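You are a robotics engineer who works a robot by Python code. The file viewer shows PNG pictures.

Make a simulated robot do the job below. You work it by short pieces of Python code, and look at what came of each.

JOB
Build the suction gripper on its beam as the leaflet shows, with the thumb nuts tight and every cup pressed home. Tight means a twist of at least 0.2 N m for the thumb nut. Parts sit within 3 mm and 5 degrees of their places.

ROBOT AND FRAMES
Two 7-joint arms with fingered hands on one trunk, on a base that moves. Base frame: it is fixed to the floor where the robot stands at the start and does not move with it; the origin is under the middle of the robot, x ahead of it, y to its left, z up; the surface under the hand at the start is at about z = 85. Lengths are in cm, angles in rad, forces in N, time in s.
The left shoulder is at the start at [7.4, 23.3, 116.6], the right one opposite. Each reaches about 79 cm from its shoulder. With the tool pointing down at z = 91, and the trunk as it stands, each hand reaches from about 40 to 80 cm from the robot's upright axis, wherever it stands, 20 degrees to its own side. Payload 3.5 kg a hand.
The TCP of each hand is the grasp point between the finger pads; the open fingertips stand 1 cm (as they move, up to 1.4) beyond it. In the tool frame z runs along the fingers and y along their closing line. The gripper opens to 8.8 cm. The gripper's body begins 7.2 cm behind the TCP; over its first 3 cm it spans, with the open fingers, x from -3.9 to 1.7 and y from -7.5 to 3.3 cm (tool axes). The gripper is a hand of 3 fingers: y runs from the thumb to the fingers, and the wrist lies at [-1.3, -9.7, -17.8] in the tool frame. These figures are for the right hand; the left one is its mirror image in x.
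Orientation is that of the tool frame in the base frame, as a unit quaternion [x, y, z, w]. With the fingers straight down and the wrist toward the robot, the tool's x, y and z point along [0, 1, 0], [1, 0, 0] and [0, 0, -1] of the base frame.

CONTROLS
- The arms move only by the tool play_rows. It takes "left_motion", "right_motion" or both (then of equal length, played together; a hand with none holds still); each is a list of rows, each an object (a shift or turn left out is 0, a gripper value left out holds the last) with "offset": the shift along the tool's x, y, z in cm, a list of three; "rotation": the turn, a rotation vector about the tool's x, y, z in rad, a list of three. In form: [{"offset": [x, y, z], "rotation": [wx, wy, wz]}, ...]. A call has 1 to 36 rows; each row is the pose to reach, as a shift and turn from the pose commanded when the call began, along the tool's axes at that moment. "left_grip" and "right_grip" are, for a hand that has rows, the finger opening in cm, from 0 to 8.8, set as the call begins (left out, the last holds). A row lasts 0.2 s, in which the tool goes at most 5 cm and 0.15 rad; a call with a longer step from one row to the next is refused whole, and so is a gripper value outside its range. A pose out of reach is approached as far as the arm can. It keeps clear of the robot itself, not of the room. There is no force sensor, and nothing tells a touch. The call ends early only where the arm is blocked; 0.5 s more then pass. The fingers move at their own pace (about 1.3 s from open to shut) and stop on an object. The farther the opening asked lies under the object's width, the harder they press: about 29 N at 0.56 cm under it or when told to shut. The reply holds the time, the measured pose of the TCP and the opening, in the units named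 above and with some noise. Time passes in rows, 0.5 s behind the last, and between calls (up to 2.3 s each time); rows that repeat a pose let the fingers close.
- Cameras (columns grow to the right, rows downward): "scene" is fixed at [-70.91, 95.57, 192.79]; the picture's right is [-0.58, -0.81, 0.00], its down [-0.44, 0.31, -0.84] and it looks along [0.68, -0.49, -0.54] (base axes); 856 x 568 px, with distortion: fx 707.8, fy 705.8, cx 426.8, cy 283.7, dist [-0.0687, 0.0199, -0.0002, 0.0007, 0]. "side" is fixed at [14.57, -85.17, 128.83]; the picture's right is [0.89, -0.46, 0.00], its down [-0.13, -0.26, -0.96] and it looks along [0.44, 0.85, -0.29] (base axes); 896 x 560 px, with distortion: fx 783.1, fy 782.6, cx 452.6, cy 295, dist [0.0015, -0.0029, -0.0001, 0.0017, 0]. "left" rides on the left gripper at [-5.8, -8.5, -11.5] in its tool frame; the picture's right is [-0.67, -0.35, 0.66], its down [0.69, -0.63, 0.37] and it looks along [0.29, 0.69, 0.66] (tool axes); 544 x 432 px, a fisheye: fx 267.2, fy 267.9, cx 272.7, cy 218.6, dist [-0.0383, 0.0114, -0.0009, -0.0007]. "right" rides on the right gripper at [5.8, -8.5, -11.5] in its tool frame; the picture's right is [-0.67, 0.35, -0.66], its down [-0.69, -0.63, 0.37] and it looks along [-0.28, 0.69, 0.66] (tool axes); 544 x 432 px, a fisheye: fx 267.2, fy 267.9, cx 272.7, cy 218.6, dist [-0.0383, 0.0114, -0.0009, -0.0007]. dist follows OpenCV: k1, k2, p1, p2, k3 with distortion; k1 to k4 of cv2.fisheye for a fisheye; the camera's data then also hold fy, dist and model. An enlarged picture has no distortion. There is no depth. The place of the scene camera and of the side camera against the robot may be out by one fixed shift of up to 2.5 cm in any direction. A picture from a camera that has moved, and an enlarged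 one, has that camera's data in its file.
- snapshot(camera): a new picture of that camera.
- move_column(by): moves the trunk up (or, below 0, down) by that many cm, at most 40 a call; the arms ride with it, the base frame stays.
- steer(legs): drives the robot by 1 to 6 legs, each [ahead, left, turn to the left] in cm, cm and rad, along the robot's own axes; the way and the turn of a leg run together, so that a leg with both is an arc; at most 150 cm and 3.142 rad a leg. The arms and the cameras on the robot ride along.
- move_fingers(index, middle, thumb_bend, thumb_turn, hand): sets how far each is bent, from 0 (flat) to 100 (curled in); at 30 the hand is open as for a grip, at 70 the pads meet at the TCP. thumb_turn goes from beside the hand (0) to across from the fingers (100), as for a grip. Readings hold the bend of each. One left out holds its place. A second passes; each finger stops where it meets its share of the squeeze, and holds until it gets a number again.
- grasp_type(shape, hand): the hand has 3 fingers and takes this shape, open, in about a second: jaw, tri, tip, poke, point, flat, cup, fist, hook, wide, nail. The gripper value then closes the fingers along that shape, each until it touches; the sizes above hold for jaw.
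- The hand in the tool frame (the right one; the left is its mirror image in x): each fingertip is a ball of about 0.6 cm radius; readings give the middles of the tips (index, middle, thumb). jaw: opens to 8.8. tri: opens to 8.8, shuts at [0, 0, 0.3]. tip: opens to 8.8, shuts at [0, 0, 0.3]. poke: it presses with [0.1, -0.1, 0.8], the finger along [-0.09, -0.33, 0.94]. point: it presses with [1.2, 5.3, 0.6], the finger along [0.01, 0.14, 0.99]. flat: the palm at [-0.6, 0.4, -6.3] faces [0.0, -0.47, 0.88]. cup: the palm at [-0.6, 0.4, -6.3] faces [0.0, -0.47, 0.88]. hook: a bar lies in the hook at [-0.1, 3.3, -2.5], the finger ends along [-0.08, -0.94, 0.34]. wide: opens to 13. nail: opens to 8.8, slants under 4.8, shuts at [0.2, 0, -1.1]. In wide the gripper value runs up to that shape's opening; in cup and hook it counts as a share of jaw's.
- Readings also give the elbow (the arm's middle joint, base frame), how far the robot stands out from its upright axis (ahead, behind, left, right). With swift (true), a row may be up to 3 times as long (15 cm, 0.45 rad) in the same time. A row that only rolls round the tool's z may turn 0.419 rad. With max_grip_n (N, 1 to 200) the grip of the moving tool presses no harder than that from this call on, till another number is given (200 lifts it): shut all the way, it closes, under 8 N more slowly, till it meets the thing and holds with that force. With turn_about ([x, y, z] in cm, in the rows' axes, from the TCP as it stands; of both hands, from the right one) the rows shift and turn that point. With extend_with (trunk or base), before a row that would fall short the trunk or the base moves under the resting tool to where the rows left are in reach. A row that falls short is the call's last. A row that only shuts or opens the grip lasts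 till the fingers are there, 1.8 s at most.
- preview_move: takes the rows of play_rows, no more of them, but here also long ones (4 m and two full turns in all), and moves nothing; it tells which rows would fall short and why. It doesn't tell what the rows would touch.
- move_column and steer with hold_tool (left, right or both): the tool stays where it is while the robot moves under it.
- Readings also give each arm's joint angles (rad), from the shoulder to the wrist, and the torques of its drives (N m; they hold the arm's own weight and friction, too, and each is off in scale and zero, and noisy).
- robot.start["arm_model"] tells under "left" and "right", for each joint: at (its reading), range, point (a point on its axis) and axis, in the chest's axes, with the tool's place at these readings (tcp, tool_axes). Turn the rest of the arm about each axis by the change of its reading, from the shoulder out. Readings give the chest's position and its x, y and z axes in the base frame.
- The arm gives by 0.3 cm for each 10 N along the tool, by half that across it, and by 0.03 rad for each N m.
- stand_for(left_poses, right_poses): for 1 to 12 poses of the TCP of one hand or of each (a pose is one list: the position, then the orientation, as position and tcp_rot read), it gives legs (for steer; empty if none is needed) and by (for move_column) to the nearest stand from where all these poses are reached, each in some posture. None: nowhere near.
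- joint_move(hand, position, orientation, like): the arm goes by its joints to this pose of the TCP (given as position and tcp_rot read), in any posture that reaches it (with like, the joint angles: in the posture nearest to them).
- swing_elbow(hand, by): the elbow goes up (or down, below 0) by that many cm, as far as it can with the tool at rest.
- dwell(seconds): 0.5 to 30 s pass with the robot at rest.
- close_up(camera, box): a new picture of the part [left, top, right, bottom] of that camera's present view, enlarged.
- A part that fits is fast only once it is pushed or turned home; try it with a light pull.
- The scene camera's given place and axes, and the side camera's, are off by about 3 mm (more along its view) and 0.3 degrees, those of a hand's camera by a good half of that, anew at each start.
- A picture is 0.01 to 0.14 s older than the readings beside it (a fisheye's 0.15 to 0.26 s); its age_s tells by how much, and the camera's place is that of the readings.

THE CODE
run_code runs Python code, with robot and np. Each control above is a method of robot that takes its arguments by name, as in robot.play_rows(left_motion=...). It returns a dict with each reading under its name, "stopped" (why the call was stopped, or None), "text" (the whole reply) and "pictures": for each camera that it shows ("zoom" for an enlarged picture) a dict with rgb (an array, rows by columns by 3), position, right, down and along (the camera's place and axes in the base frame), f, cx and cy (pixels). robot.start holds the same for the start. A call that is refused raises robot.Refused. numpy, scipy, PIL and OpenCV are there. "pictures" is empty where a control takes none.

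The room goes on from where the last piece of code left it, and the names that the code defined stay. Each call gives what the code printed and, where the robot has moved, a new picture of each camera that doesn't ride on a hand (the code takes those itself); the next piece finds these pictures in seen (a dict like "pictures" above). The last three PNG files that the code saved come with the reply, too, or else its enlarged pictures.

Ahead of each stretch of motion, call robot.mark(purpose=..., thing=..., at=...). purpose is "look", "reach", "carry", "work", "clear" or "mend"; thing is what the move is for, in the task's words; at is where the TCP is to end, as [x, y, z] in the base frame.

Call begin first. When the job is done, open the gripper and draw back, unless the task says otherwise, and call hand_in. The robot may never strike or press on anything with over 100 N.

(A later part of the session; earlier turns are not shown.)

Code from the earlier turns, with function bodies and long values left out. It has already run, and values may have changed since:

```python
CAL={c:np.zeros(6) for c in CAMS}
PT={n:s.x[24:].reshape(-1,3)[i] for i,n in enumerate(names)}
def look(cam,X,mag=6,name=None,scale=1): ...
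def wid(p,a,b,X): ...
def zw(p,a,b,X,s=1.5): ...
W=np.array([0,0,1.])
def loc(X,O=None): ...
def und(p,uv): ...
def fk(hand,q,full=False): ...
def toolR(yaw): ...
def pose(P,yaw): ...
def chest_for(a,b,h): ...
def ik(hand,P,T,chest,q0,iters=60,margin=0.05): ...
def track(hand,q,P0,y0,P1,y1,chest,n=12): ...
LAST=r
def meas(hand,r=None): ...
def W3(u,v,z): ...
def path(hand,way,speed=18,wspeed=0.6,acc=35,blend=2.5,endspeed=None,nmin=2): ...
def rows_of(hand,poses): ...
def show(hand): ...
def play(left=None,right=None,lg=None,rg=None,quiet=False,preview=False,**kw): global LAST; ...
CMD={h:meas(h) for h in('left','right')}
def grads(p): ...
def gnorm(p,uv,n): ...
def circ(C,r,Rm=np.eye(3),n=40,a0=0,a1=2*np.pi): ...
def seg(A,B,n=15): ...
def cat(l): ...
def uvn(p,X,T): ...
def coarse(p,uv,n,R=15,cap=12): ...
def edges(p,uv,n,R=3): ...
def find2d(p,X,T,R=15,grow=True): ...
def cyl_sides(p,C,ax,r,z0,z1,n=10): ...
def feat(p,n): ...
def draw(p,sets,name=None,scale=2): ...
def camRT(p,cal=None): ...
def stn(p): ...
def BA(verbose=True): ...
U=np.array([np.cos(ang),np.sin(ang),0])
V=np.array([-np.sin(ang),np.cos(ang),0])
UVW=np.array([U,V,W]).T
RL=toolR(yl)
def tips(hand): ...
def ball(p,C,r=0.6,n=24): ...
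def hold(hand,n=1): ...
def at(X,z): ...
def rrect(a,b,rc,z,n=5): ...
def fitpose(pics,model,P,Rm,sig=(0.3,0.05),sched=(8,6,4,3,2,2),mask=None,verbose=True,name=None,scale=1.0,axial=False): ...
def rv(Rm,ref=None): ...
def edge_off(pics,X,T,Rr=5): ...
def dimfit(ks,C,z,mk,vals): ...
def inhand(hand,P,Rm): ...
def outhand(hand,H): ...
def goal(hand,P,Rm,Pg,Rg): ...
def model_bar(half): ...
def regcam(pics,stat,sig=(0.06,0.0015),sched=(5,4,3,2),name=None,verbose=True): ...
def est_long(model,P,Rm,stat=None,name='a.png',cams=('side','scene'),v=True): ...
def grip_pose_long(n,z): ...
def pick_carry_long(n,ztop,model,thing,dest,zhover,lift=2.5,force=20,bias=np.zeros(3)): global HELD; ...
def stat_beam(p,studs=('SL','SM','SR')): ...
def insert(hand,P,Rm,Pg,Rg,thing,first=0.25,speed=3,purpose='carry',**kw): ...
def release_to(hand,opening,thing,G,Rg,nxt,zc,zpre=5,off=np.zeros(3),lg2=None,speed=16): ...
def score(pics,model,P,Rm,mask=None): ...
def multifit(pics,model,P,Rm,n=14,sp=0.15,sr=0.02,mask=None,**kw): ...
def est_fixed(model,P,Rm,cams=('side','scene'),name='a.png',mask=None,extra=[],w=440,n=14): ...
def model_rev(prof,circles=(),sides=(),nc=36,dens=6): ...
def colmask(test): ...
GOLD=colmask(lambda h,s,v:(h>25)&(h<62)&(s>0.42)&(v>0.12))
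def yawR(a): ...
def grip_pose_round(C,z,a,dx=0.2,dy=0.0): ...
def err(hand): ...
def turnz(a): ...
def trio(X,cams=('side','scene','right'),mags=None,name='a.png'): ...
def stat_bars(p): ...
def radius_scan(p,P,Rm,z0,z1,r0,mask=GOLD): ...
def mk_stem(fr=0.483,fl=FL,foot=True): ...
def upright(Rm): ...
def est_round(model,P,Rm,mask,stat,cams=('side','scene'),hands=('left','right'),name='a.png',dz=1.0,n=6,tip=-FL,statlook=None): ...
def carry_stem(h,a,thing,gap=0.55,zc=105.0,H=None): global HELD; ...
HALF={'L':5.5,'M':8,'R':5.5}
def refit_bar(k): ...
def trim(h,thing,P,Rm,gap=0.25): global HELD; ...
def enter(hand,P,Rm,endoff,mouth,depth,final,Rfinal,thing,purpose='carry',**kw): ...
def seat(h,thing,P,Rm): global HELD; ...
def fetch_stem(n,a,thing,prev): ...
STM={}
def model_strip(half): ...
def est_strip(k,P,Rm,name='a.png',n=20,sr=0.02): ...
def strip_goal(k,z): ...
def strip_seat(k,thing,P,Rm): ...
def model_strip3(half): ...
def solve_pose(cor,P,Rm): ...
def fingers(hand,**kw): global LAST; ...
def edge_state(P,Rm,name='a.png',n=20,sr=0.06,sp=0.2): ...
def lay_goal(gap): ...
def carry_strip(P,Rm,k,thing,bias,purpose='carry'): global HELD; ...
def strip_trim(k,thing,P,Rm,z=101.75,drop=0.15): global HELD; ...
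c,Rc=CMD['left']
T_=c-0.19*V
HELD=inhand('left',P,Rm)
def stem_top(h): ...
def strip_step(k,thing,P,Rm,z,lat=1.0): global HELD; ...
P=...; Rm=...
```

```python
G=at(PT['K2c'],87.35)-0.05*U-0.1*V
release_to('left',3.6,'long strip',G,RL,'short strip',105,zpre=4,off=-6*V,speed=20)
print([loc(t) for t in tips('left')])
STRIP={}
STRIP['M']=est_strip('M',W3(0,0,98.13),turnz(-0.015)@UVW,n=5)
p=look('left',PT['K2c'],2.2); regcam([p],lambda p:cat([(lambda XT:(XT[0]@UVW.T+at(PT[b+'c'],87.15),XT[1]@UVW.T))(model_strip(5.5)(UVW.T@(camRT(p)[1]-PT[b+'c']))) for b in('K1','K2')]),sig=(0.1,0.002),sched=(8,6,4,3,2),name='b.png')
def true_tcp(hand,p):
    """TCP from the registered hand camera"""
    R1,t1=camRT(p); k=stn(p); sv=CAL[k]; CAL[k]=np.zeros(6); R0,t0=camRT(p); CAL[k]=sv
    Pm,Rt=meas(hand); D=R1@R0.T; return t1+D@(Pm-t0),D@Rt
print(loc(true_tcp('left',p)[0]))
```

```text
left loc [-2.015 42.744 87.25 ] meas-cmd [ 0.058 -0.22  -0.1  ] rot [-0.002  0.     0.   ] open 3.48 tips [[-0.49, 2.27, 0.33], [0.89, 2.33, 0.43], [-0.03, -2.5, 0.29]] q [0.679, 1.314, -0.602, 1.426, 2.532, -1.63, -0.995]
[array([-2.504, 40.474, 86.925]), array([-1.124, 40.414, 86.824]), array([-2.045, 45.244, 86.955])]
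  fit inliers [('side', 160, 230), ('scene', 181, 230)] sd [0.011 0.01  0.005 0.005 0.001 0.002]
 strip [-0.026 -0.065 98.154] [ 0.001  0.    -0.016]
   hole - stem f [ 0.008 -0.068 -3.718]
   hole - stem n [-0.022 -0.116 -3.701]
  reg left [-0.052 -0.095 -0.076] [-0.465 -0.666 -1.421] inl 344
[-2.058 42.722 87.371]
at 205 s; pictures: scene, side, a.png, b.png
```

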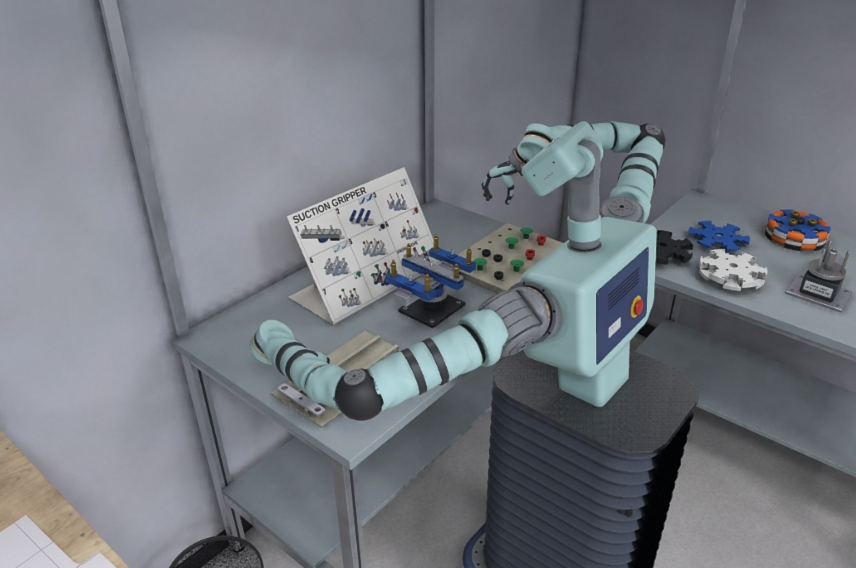

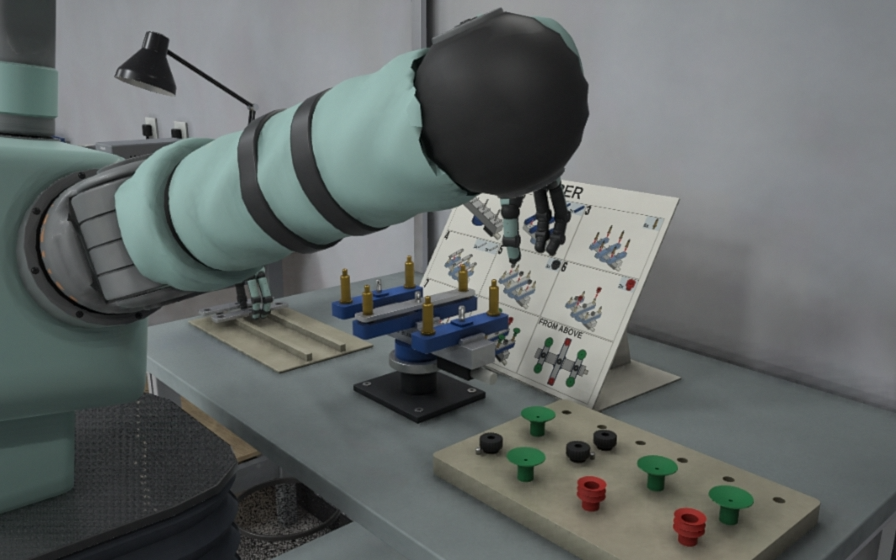

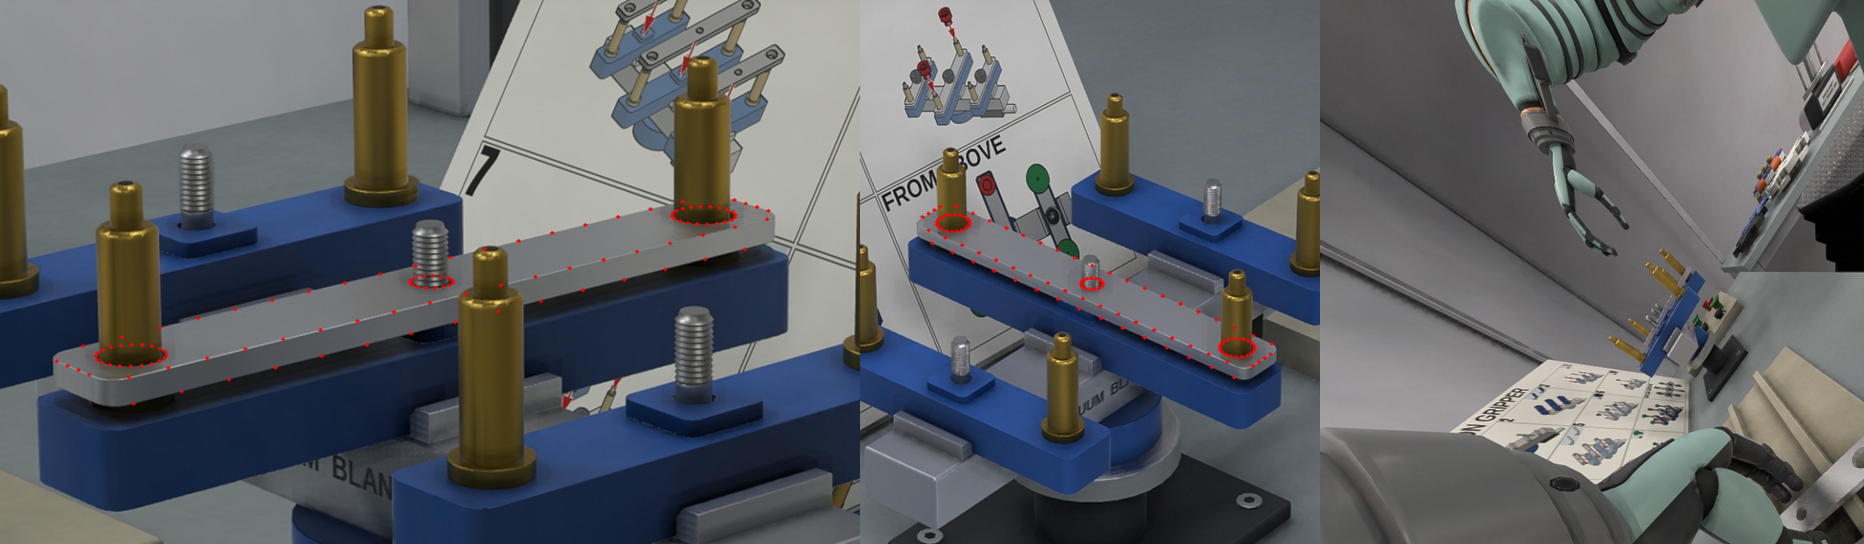

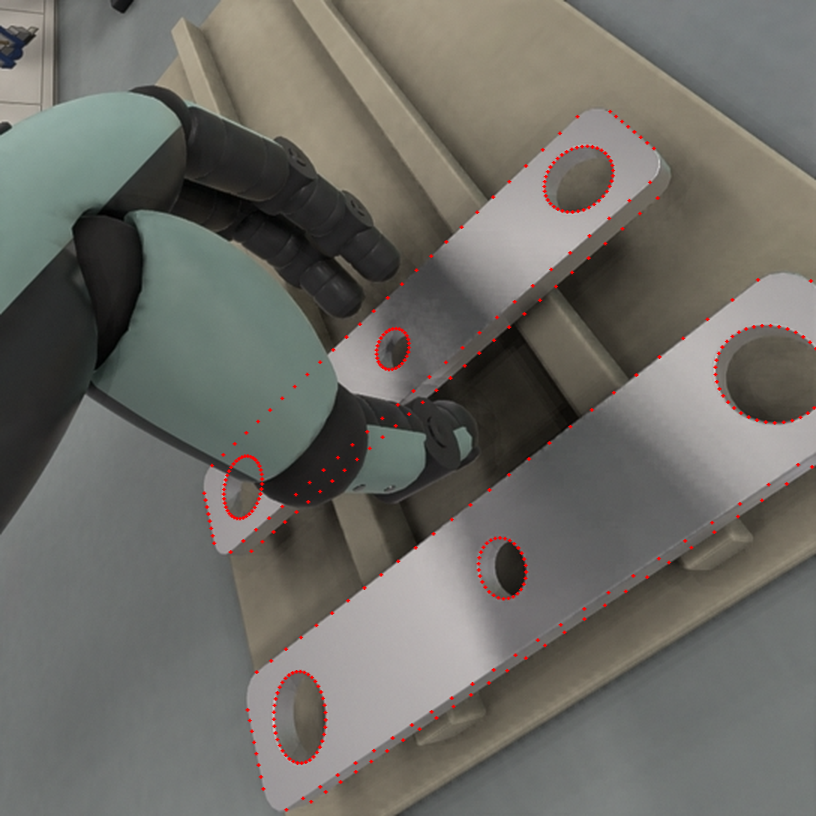

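```python
def grip_strip(n,thing):
    robot.mark(purpose='reach',thing=thing,at=CMD['left'][0].tolist())
    play(left=hold('left',2),lg=1.85,max_grip_n=12)
    P=at(PT[n],87.15); Pm=meas('left')[0]; P=P+V*((Pm-P)@V+0.12)*0.7
    P,Rm=est_fixed(model_strip(5.5),P,UVW,cams=('side',),extra=[look('left',P,2.0)],n=10,name=None)
    assert 1.6<LAST['left_opening']<2.5 and np.abs(rv(Rm)).max()<0.12
    return P,Rm
for h in('Rf','Rn','Lf','Ln'): STM[h]=stem_top(h)
P,Rm=grip_strip('K2c','short strip')
P,Rm=carry_strip(P,Rm,'R','short strip',0.2*U+0.05*V)
```

```text
fixed: end [  5.579  -8.488 100.854] tilt [ 0.002 -0.   ]
  fit inliers [('side', 66, 96), ('scene', 76, 95)] sd [0.018 0.024 0.015 0.009 0.007 0.05 ]
 all:   end [  5.58   -8.487 100.855] tilt [0.003 0.   ]
 fixed: end [ -5.453  -8.484 100.841] tilt [ 0.005 -0.001]
  fit inliers [('side', 55, 95), ('scene', 68, 95)] sd [0.017 0.027 0.013 0.009 0.006 0.05 ]
 all:   end [ -5.454  -8.481 100.839] tilt [0.004 0.002]
 fixed: end [  5.504   8.525 100.869] tilt [-0.    -0.002]
  fit inliers [('side', 74, 95), ('scene', 70, 96)] sd [0.017 0.025 0.017 0.009 0.006 0.05 ]
 all:   end [  5.504   8.526 100.874] tilt [ 0.    -0.002]
 fixed: end [ -5.548   8.517 100.83 ] tilt [-0.006 -0.005]
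  fit inliers [('side', 74, 96), ('scene', 64, 95)] sd [0.017 0.03  0.014 0.011 0.006 0.05 ]
 all:   end [ -5.55    8.515 100.831] tilt [-0.007 -0.007]
left loc [-2.031 42.8   87.29 ] meas-cmd [ 0.042 -0.164 -0.06 ] rot [-0.002 -0.002  0.   ] open 2.02 tips [[-0.54, 1.47, 0.29], [0.95, 1.61, 0.23], [0.04, -1.63, 0.18]] q [0.679, 1.314, -0.602, 1.426, 2.534, -1.632, -0.995]
  fit inliers [('side', 123, 210), ('left', 144, 210)] sd [0.011 0.011 0.007 0.008 0.003 0.002]
 fixed [-1.917 42.955 87.183] [ 0.007 -0.011  0.017]
left loc [  0.068  -8.531 103.09 ] meas-cmd [-0.042 -0.111 -0.019] rot [ 0.002 -0.004 -0.002] open 1.98 tips [[-0.48, 1.6, 0.29], [0.95, 1.61, 0.23], [-0.09, -1.76, 0.29]] q [1.613, 0.389, -0.998, 1.346, 2.066, -1.421, 0.051]
  fit inliers [('side', 114, 210), ('scene', 172, 210)] sd [0.013 0.013 0.006 0.006 0.002 0.003]
 strip [  0.15   -8.386 103.073] [-0.001  0.023 -0.003]
   hole - stem f [0.066 0.087 1.094]
   hole - stem n [0.101 0.108 1.358]
at 214 s; pictures: scene, side, a.png
```

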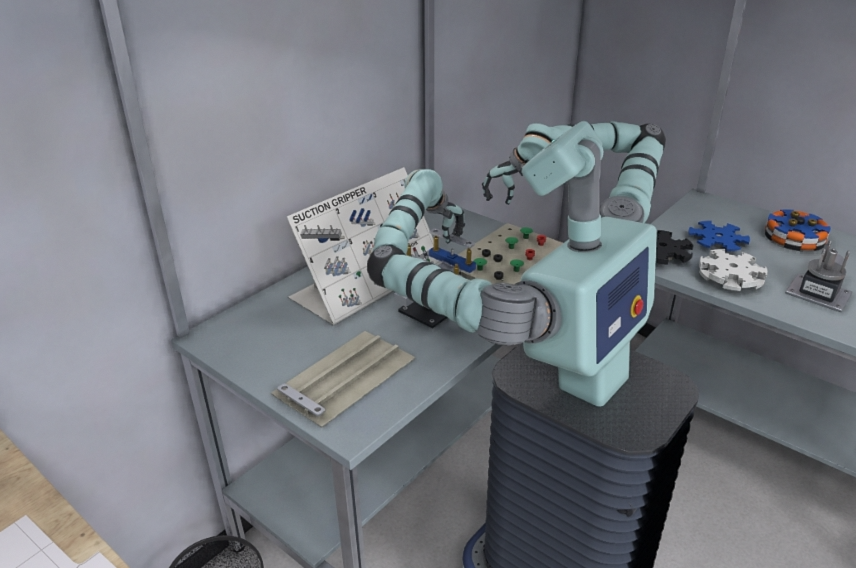

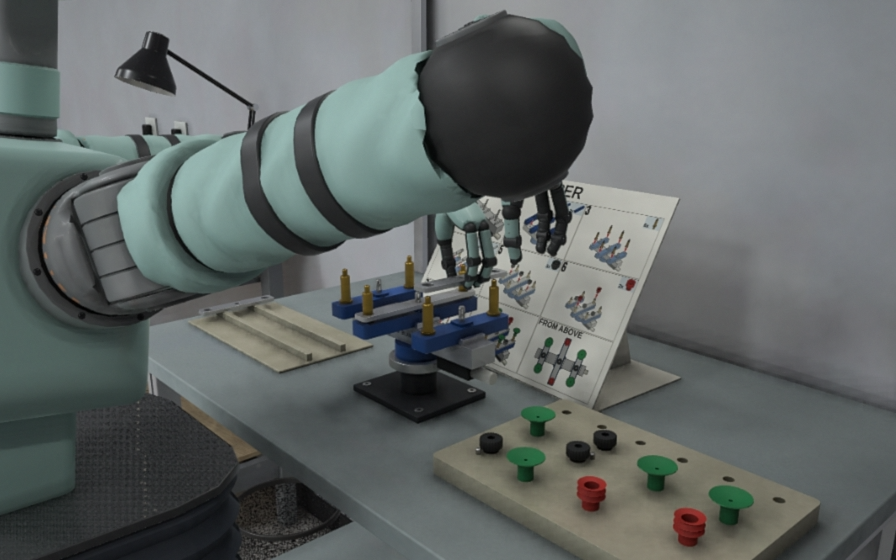

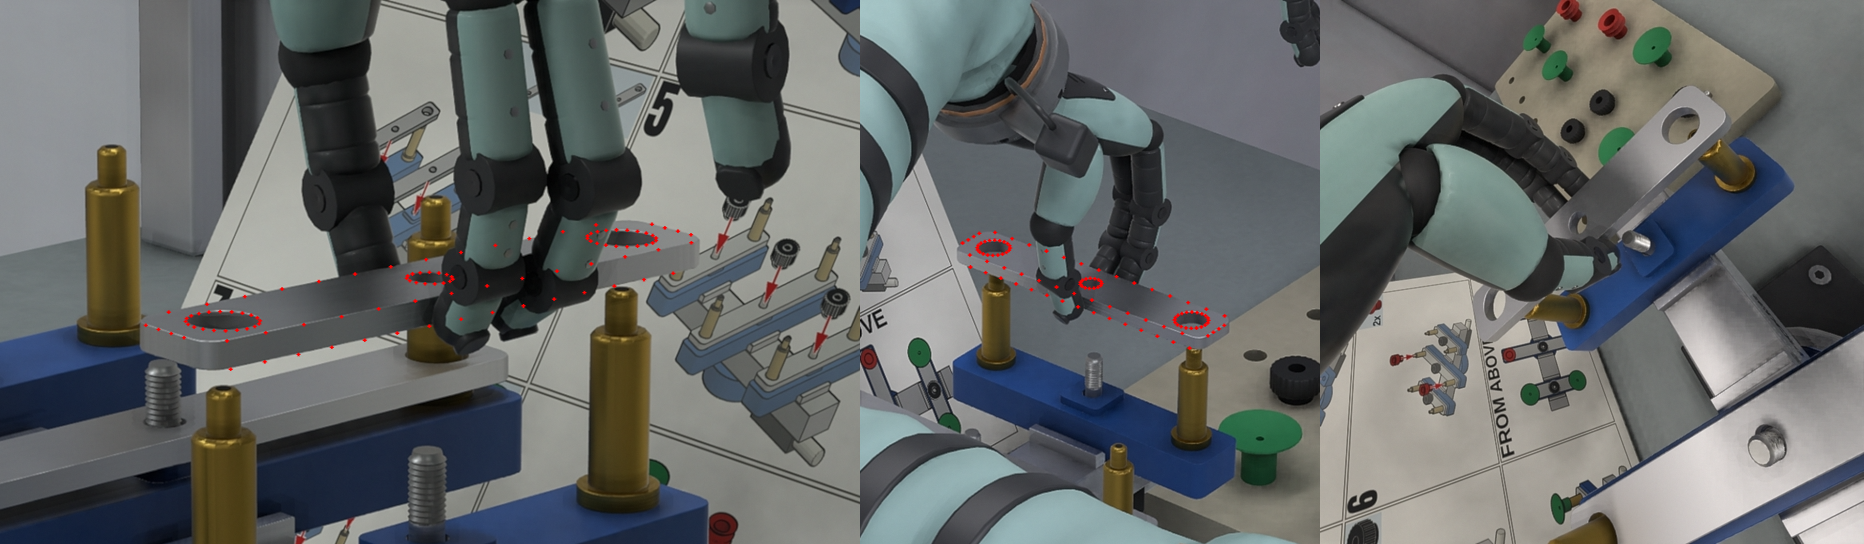

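```python
def strip_shoulder(k,thing,P,Rm):
    global HELD
    HELD=inhand('left',P,Rm); c,Rc=CMD['left']; d=strip_goal(k,100.9)[0]-P
    robot.mark(purpose='carry',thing=thing,at=(c+d).tolist())
    rows=[(c+d*[1,1,0.1],Rc)]+[(c+d*[1,1,s],Rc) for s in(0.3,0.55,0.8,1)]
    play(left=rows)
    P,Rm=est_strip(k,*outhand('left',HELD)); HELD=inhand('left',P,Rm); return P,Rm
def strip_offs(k,P,Rm): return [(P+Rm[:,0]*HALF[k]*s-STM[k+nm][0]-3.7*STM[k+nm][1][:,2])@UVW for s,nm in((1,'f'),(-1,'n'))]
P,Rm=strip_trim('R','short strip',P,Rm,z=101.75)
o=strip_offs('R',P,Rm)
if np.linalg.norm((o[0]-o[1])[:2])<0.12 and np.linalg.norm(o[0][:2])<0.2: P,Rm=strip_shoulder('R','short strip',P,Rm)
```

```text
left loc [ -0.174  -8.623 101.81 ] meas-cmd [-0.196 -0.104  0.025] rot [ 0.002  0.    -0.002] open 1.72 tips [[-0.44, 1.56, 0.4], [0.95, 1.61, 0.23], [0.02, -1.69, 0.36]] q [1.588, 0.389, -1.011, 1.374, 2.016, -1.391, 0.047]
  fit inliers [('side', 129, 210), ('scene', 180, 210)] sd [0.012 0.012 0.006 0.006 0.002 0.002]
 strip [  0.024  -8.496 101.726] [ 0.019 -0.024 -0.013]
   hole - stem f [-0.061 -0.081  0.   ]
   hole - stem n [-0.024  0.056 -0.242]
at 216 s; pictures: scene, side, a.png
```

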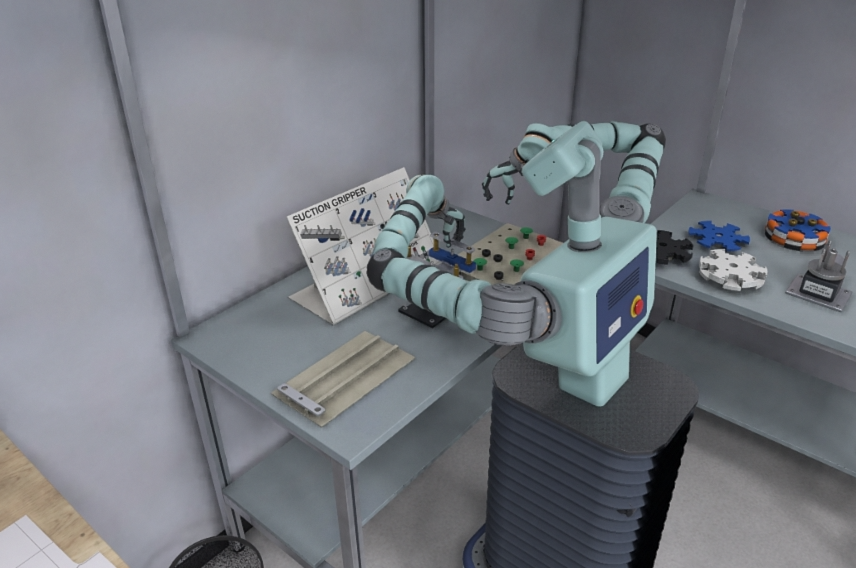

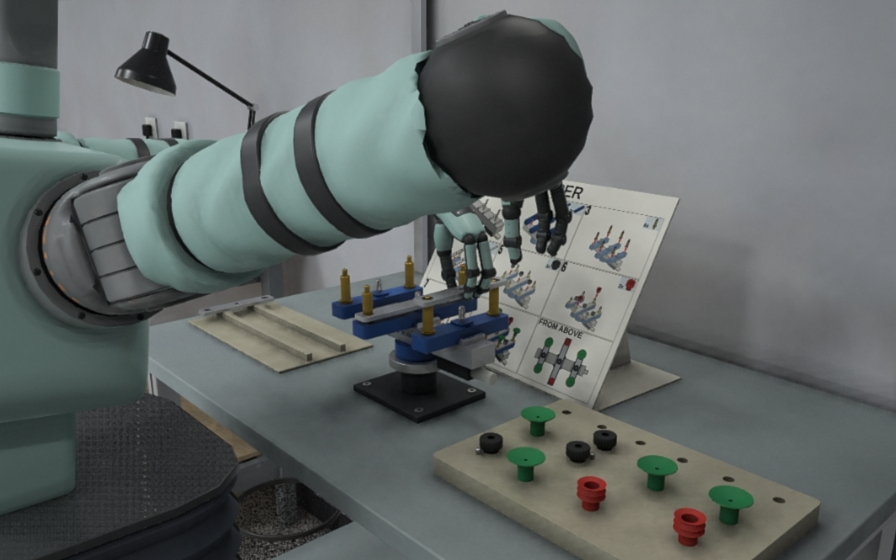

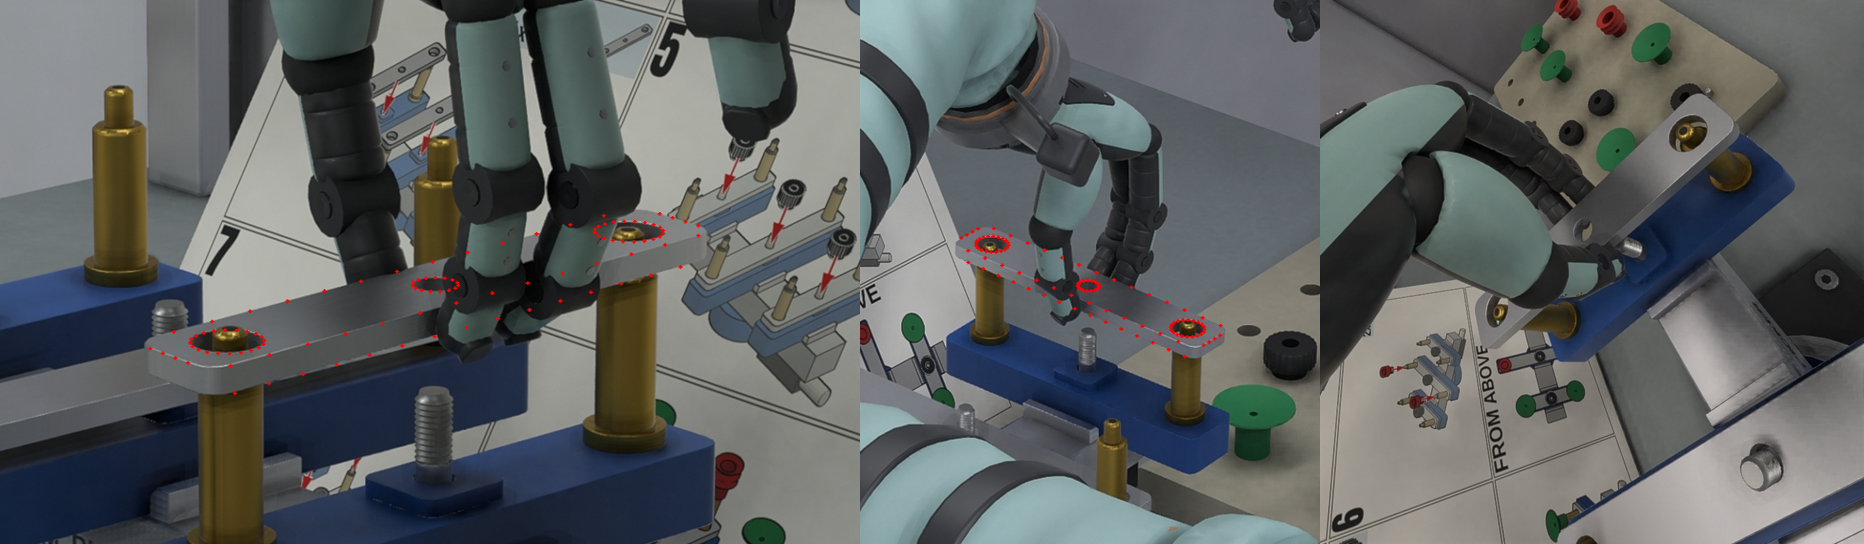

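```python
def strip_shoulder(k,thing,P,Rm):
    global HELD
    HELD=inhand('left',P,Rm); c,Rc=CMD['left']; Pt,Rt=strip_goal(k,100.9)
    dy=rv(Rt)[2]-rv(Rm)[2]; Pg,Rg=goal('left',P,Rm,Pt,turnz(dy)@Rm); d=Pg-c
    robot.mark(purpose='carry',thing=thing,at=Pg.tolist())
    play(left=[(c+d*[1,1,s],Rg) for s in(0.08,0.3,0.55,0.8,1)])
    P,Rm=est_strip(k,*outhand('left',HELD)); HELD=inhand('left',P,Rm); return P,Rm
def strip_down(k,thing,P,Rm):
    P,Rm=strip_shoulder(k,thing,P,Rm)
    if max(o[2] for o in strip_offs(k,P,Rm))>0.42: print('on a shoulder?'); return P,Rm
    P,Rm=strip_step(k,thing,P,Rm,99.7)
    if not(P[2]<99.88 and np.hypot(*(P-PT['S'+k])[:2])<0.15): print('on the stud?'); return P,Rm
    return strip_step(k,thing,P,Rm,98.4)
P,Rm=strip_down('R','short strip',P,Rm)
```

```text
left loc [ -0.165  -8.511 101.05 ] meas-cmd [-0.226 -0.004  0.091] rot [-0.003 -0.003 -0.001] open 2.07 tips [[-0.49, 1.42, 0.3], [0.95, 1.61, 0.23], [0.02, -1.78, 0.27]] q [1.571, 0.393, -1.018, 1.389, 1.986, -1.368, 0.058]
  fit inliers [('side', 123, 210), ('scene', 173, 210)] sd [0.012 0.013 0.006 0.006 0.002 0.002]
 strip [  0.034  -8.408 100.972] [ 0.008 -0.003  0.008]
   hole - stem f [-0.049  0.122 -0.864]
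   hole - stem n [-0.017  0.029 -0.886]
left loc [-0.024 -8.642 99.6  ] meas-cmd [-0.051 -0.043 -0.087] rot [-0.003 -0.003 -0.001] open 1.88 tips [[-0.49, 1.47, 0.4], [0.91, 1.47, 0.37], [0.02, -1.78, 0.27]] q [1.548, 0.382, -1.026, 1.388, 1.96, -1.351, 0.045]
  fit inliers [('side', 105, 210), ('scene', 148, 210)] sd [0.013 0.013 0.006 0.007 0.002 0.002]
 strip [ 0.045 -8.566 99.645] [ 0.018 -0.002  0.001]
   hole - stem f [-0.038 -0.075 -2.197]
   hole - stem n [-0.006 -0.09  -2.207]
left loc [-0.173 -8.581 98.41 ] meas-cmd [-0.157 -0.051 -0.032] rot [-0.003 -0.003 -0.001] open 1.91 tips [[-0.51, 1.62, 0.39], [0.91, 1.47, 0.37], [0.02, -1.79, 0.3]] q [1.524, 0.377, -1.033, 1.388, 1.936, -1.333, 0.031]
  fit inliers [('side', 108, 210), ('scene', 153, 210)] sd [0.013 0.012 0.006 0.007 0.002 0.002]
 strip [ 0.047 -8.478 98.353] [ 0.01  -0.031  0.005]
   hole - stem f [-0.039  0.035 -3.333]
   hole - stem n [-0.001 -0.025 -3.654]
at 221 s; pictures: scene, side, a.png
```

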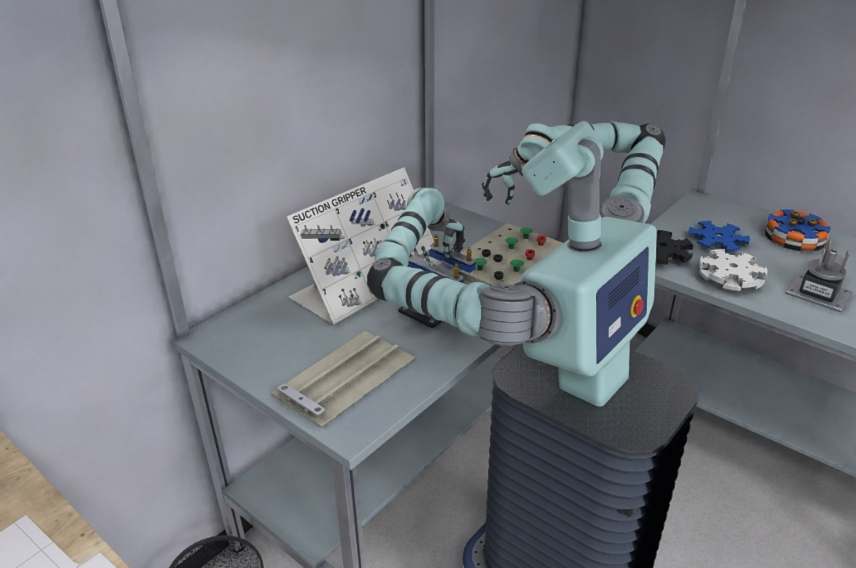

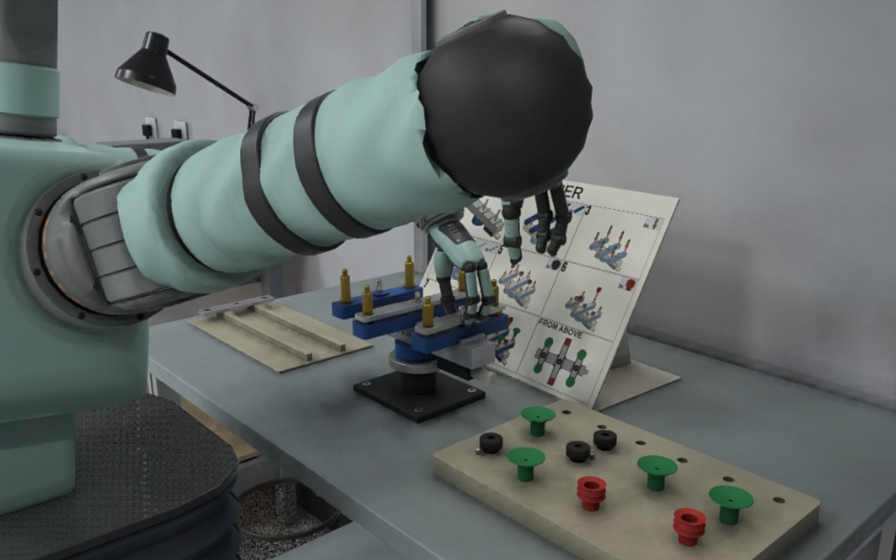

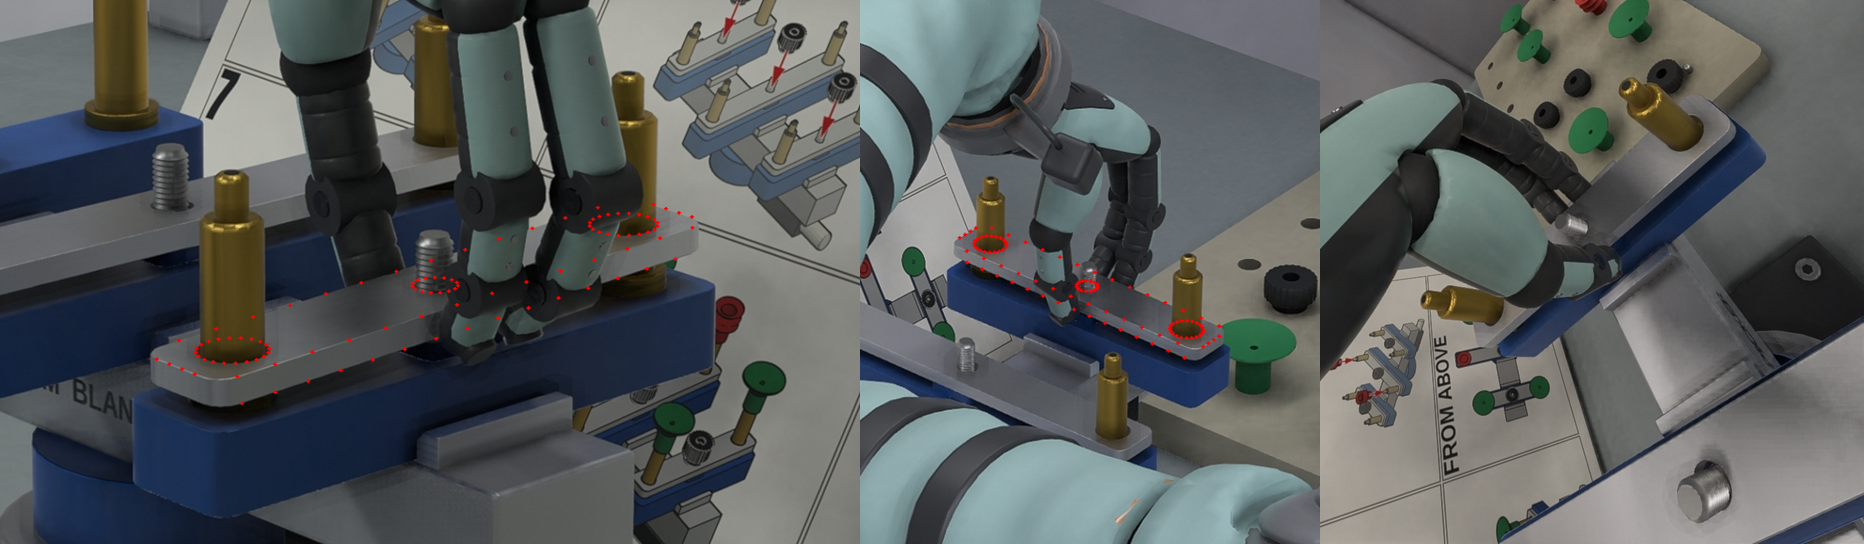

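```python
G=at(PT['K1c'],87.35)-0.05*U+0.08*V
release_to('left',3.6,'short strip',G,RL,'last strip',105,zpre=4,off=-8*V,speed=20)
print([loc(t) for t in tips('left')])
STRIP['R']=est_strip('R',W3(0.04,-8.48,98.15),UVW,n=5)
p=look('left',PT['K1c'],2.2); regcam([p],lambda p:cat([(lambda XT:(XT[0]@UVW.T+at(PT[b+'c'],87.15),XT[1]@UVW.T))(model_strip(5.5)(UVW.T@(camRT(p)[1]-PT[b+'c']))) for b in('K1',)]),sig=(0.1,0.002),sched=(8,6,4,3,2),name='b.png')
print(loc(true_tcp('left',p)[0]))
```

```text
left loc [-1.88  48.067 87.31 ] meas-cmd [ 0.197 -0.072 -0.04 ] rot [-0.007 -0.007 -0.004] open 3.5 tips [[-0.53, 2.39, 0.36], [0.86, 2.41, 0.42], [0.02, -2.47, 0.3]] q [0.703, 1.332, -0.621, 1.239, 2.635, -1.752, -1.112]
[array([-2.416, 45.676, 86.963]), array([-1.026, 45.651, 86.913]), array([-1.848, 50.534, 86.993])]
  fit inliers [('side', 161, 210), ('scene', 151, 210)] sd [0.011 0.012 0.005 0.005 0.002 0.002]
 strip [ 0.06  -8.452 98.155] [-0.     0.    -0.001]
   hole - stem f [-0.023  0.031 -3.7  ]
   hole - stem n [ 0.009  0.03  -3.683]
  reg left [ 0.08   0.003 -0.053] [-0.244  0.581 -0.865] inl 156
[-1.951 48.14  87.283]
at 228 s; pictures: scene, side, a.png, b.png
```

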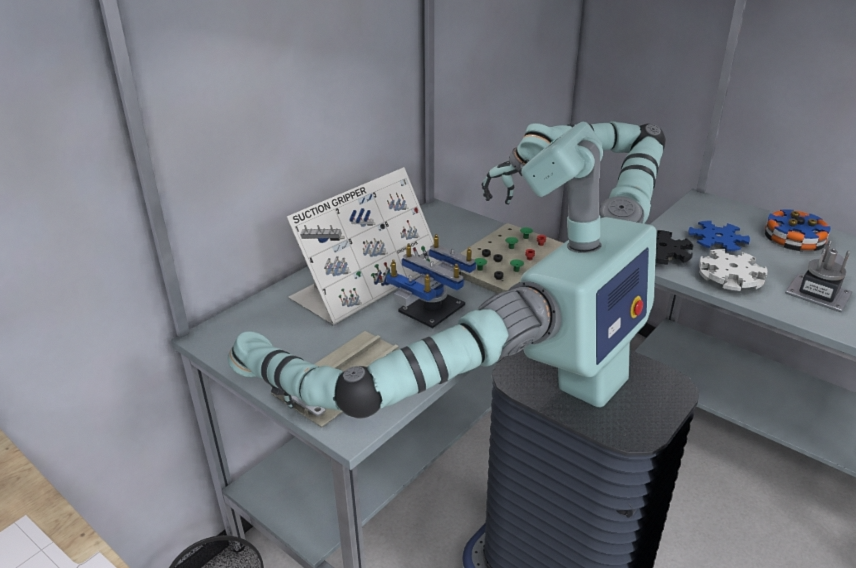

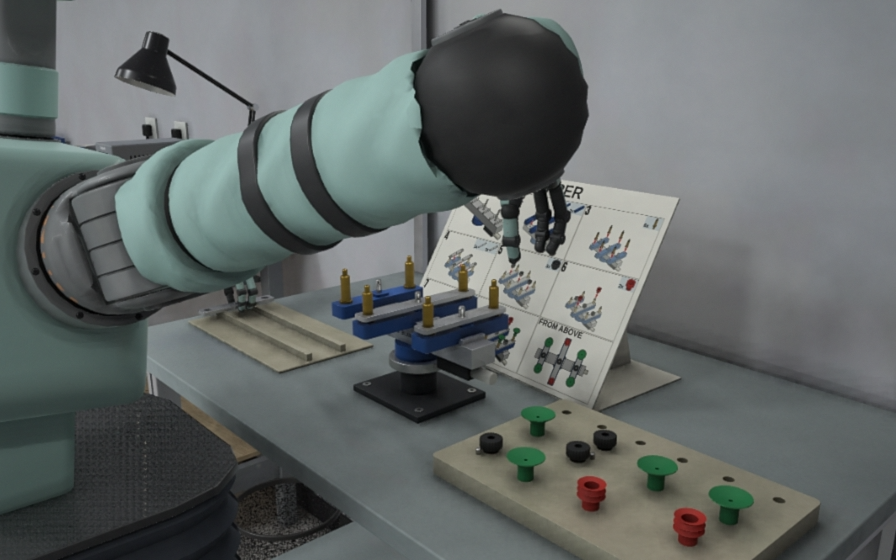

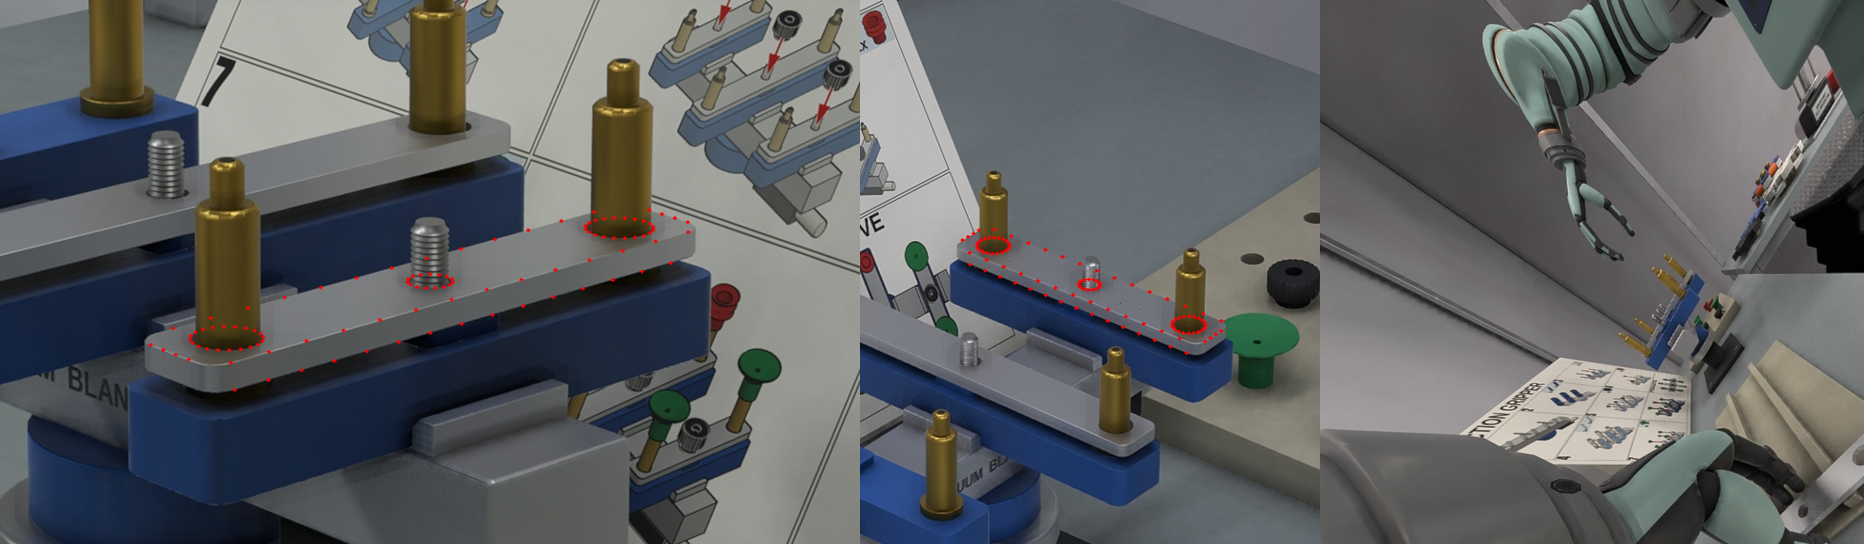

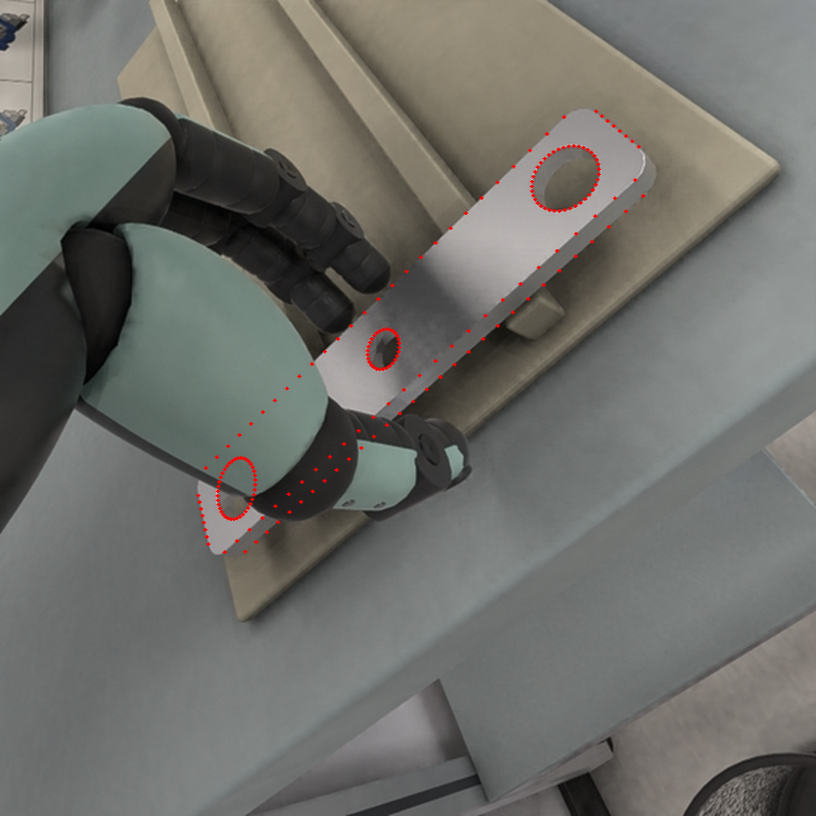

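```python
P,Rm=grip_strip('K1c','last strip')
P,Rm=carry_strip(P,Rm,'L','last strip',0.25*U)
o=strip_offs('L',P,Rm)
if max(np.linalg.norm(a[:2]) for a in o)<0.7 and min(a[2] for a in o)>1.5: P,Rm=strip_trim('L','last strip',P,Rm,z=101.75)
```

```text
left loc [-1.877 48.076 87.29 ] meas-cmd [ 0.199 -0.062 -0.06 ] rot [-0.007 -0.005 -0.004] open 2.17 tips [[-0.41, 1.63, 0.21], [0.96, 1.52, 0.34], [0.02, -1.61, 0.21]] q [0.703, 1.332, -0.621, 1.239, 2.635, -1.752, -1.112]
  fit inliers [('side', 138, 210), ('left', 165, 210)] sd [0.011 0.011 0.007 0.008 0.003 0.002]
 fixed [-1.996 48.078 87.222] [0.005 0.008 0.055]
left loc [  0.063   8.547 103.02 ] meas-cmd [-0.086 -0.039 -0.047] rot [-0.001 -0.003 -0.   ] open 2.08 tips [[-0.52, 1.57, 0.3], [0.85, 1.41, 0.27], [0.02, -1.61, 0.21]] q [1.248, 0.686, -0.606, 1.684, 2.189, -1.815, 0.066]
  fit inliers [('side', 134, 210), ('scene', 182, 210)] sd [0.013 0.012 0.005 0.006 0.002 0.003]
 strip [ -0.03    8.565 102.948] [ 0.007  0.008 -0.012]
   hole - stem f [-0.034 -0.023  1.028]
   hole - stem n [0.028 0.121 1.163]
left loc [  0.109   8.566 101.92 ] meas-cmd [-0.045  0.021  0.049] rot [-0.001 -0.002 -0.005] open 2.1 tips [[-0.62, 1.56, 0.17], [0.85, 1.41, 0.27], [0.02, -1.61, 0.21]] q [1.216, 0.681, -0.604, 1.696, 2.15, -1.792, 0.052]
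  fit inliers [('side', 131, 210), ('scene', 186, 210)] sd [0.012 0.012 0.006 0.006 0.002 0.003]
 strip [ -0.007   8.56  101.759] [ 0.001  0.014 -0.014]
   hole - stem f [-0.012 -0.044 -0.193]
   hole - stem n [0.051 0.132 0.005]
at 237 s; pictures: scene, side, a.png
```

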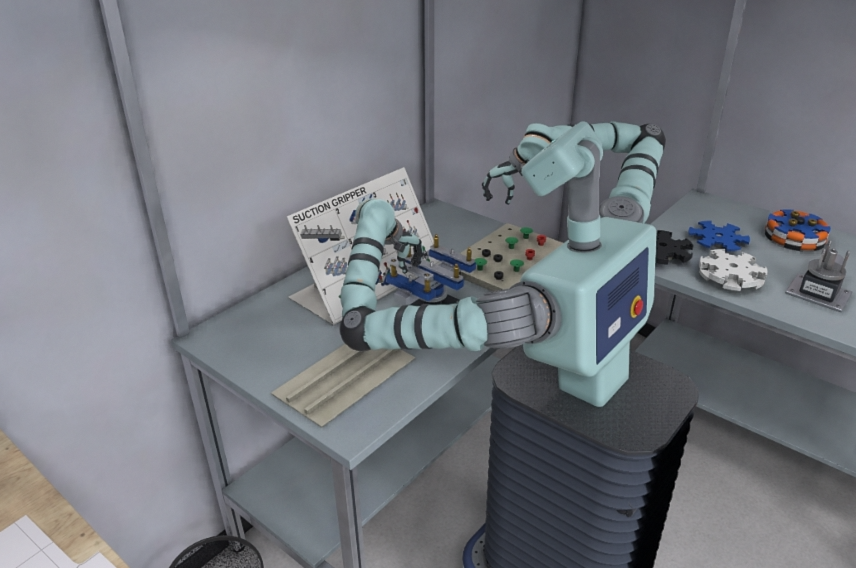

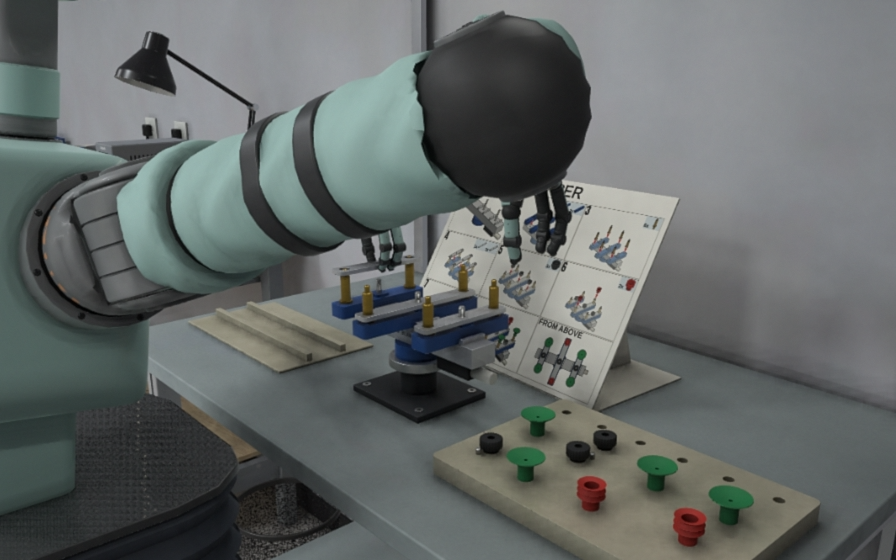

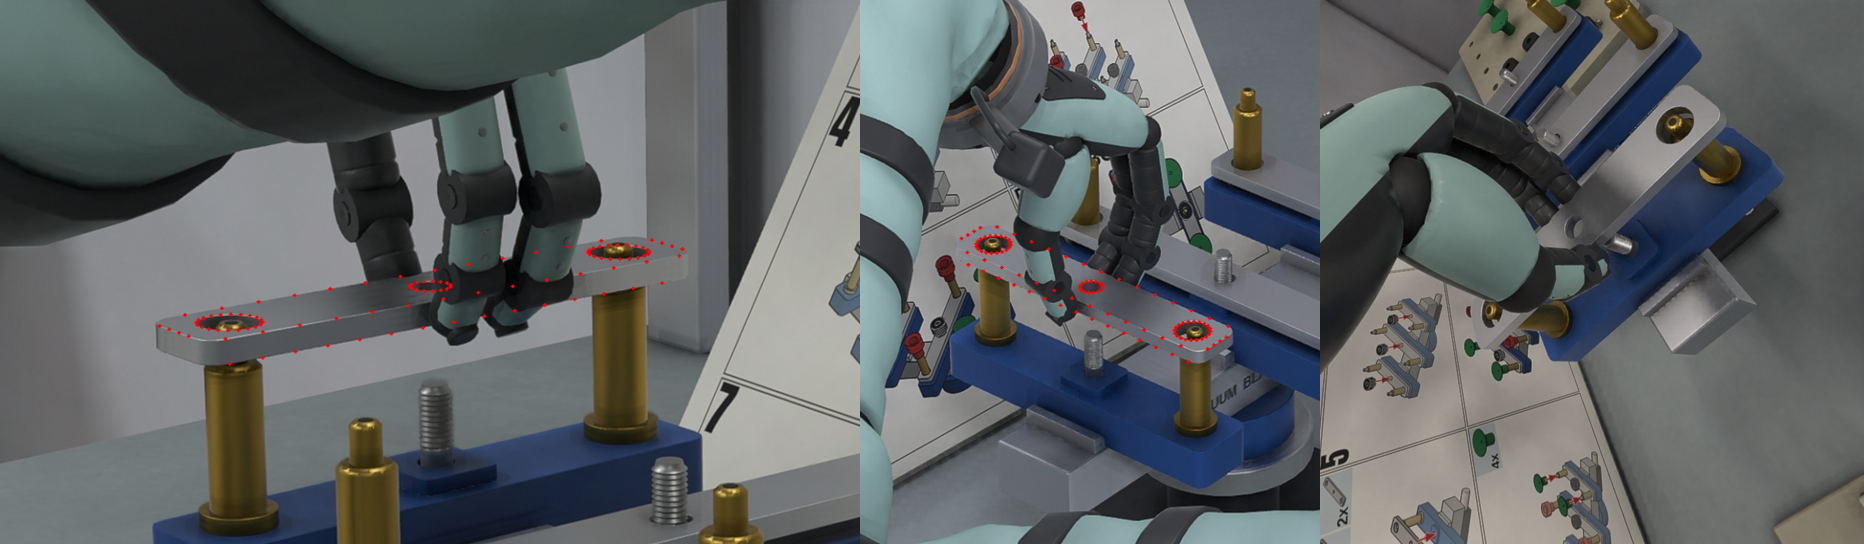

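```python
P,Rm=strip_down('L','last strip',P,Rm)
print(P,Rm)
```

```text
left loc [  0.034   8.358 100.94 ] meas-cmd [-0.104 -0.149 -0.072] rot [ 0.001  0.002 -0.002] open 2.09 tips [[-0.62, 1.56, 0.17], [0.85, 1.41, 0.27], [0.02, -1.61, 0.21]] q [1.197, 0.675, -0.609, 1.709, 2.119, -1.773, 0.058]
  fit inliers [('side', 127, 210), ('scene', 166, 210)] sd [0.014 0.012 0.006 0.006 0.002 0.003]
 strip [ -0.046   8.453 100.944] [-0.001  0.013 -0.003]
   hole - stem f [-0.051 -0.089 -0.999]
   hole - stem n [ 0.012 -0.037 -0.818]
left loc [ 0.104  8.547 99.86 ] meas-cmd [-0.079 -0.004  0.092] rot [-0.001  0.001 -0.   ] open 2.09 tips [[-0.62, 1.56, 0.17], [0.94, 1.62, 0.3], [0.02, -1.61, 0.21]] q [1.159, 0.658, -0.593, 1.709, 2.091, -1.782, 0.044]
  fit inliers [('side', 127, 210), ('scene', 161, 210)] sd [0.011 0.012 0.006 0.007 0.002 0.002]
 strip [-0.031  8.579 99.699] [-0.005  0.019 -0.   ]
   hole - stem f [-0.036  0.052 -2.277]
   hole - stem n [ 0.027  0.073 -2.03 ]
left loc [ 0.123  8.5   98.53 ] meas-cmd [-0.09   0.032  0.061] rot [ 0.001  0.002 -0.002] open 2.13 tips [[-0.62, 1.56, 0.17], [0.8, 1.44, 0.31], [-0.02, -1.59, 0.18]] q [1.134, 0.646, -0.599, 1.707, 2.061, -1.768, 0.023]
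  fit inliers [('side', 126, 210), ('scene', 152, 210)] sd [0.012 0.012 0.006 0.008 0.002 0.002]
 strip [-0.03   8.492 98.399] [-0.013 -0.003  0.015]
   hole - stem f [-0.035  0.051 -3.458]
   hole - stem n [ 0.028 -0.101 -3.45 ]
[54.314 13.583 98.399] [[ 0.963 -0.27  -0.007]
 [ 0.27   0.963  0.012]
 [ 0.003 -0.013  1.   ]]
at 242 s; pictures: scene, side, a.png
```

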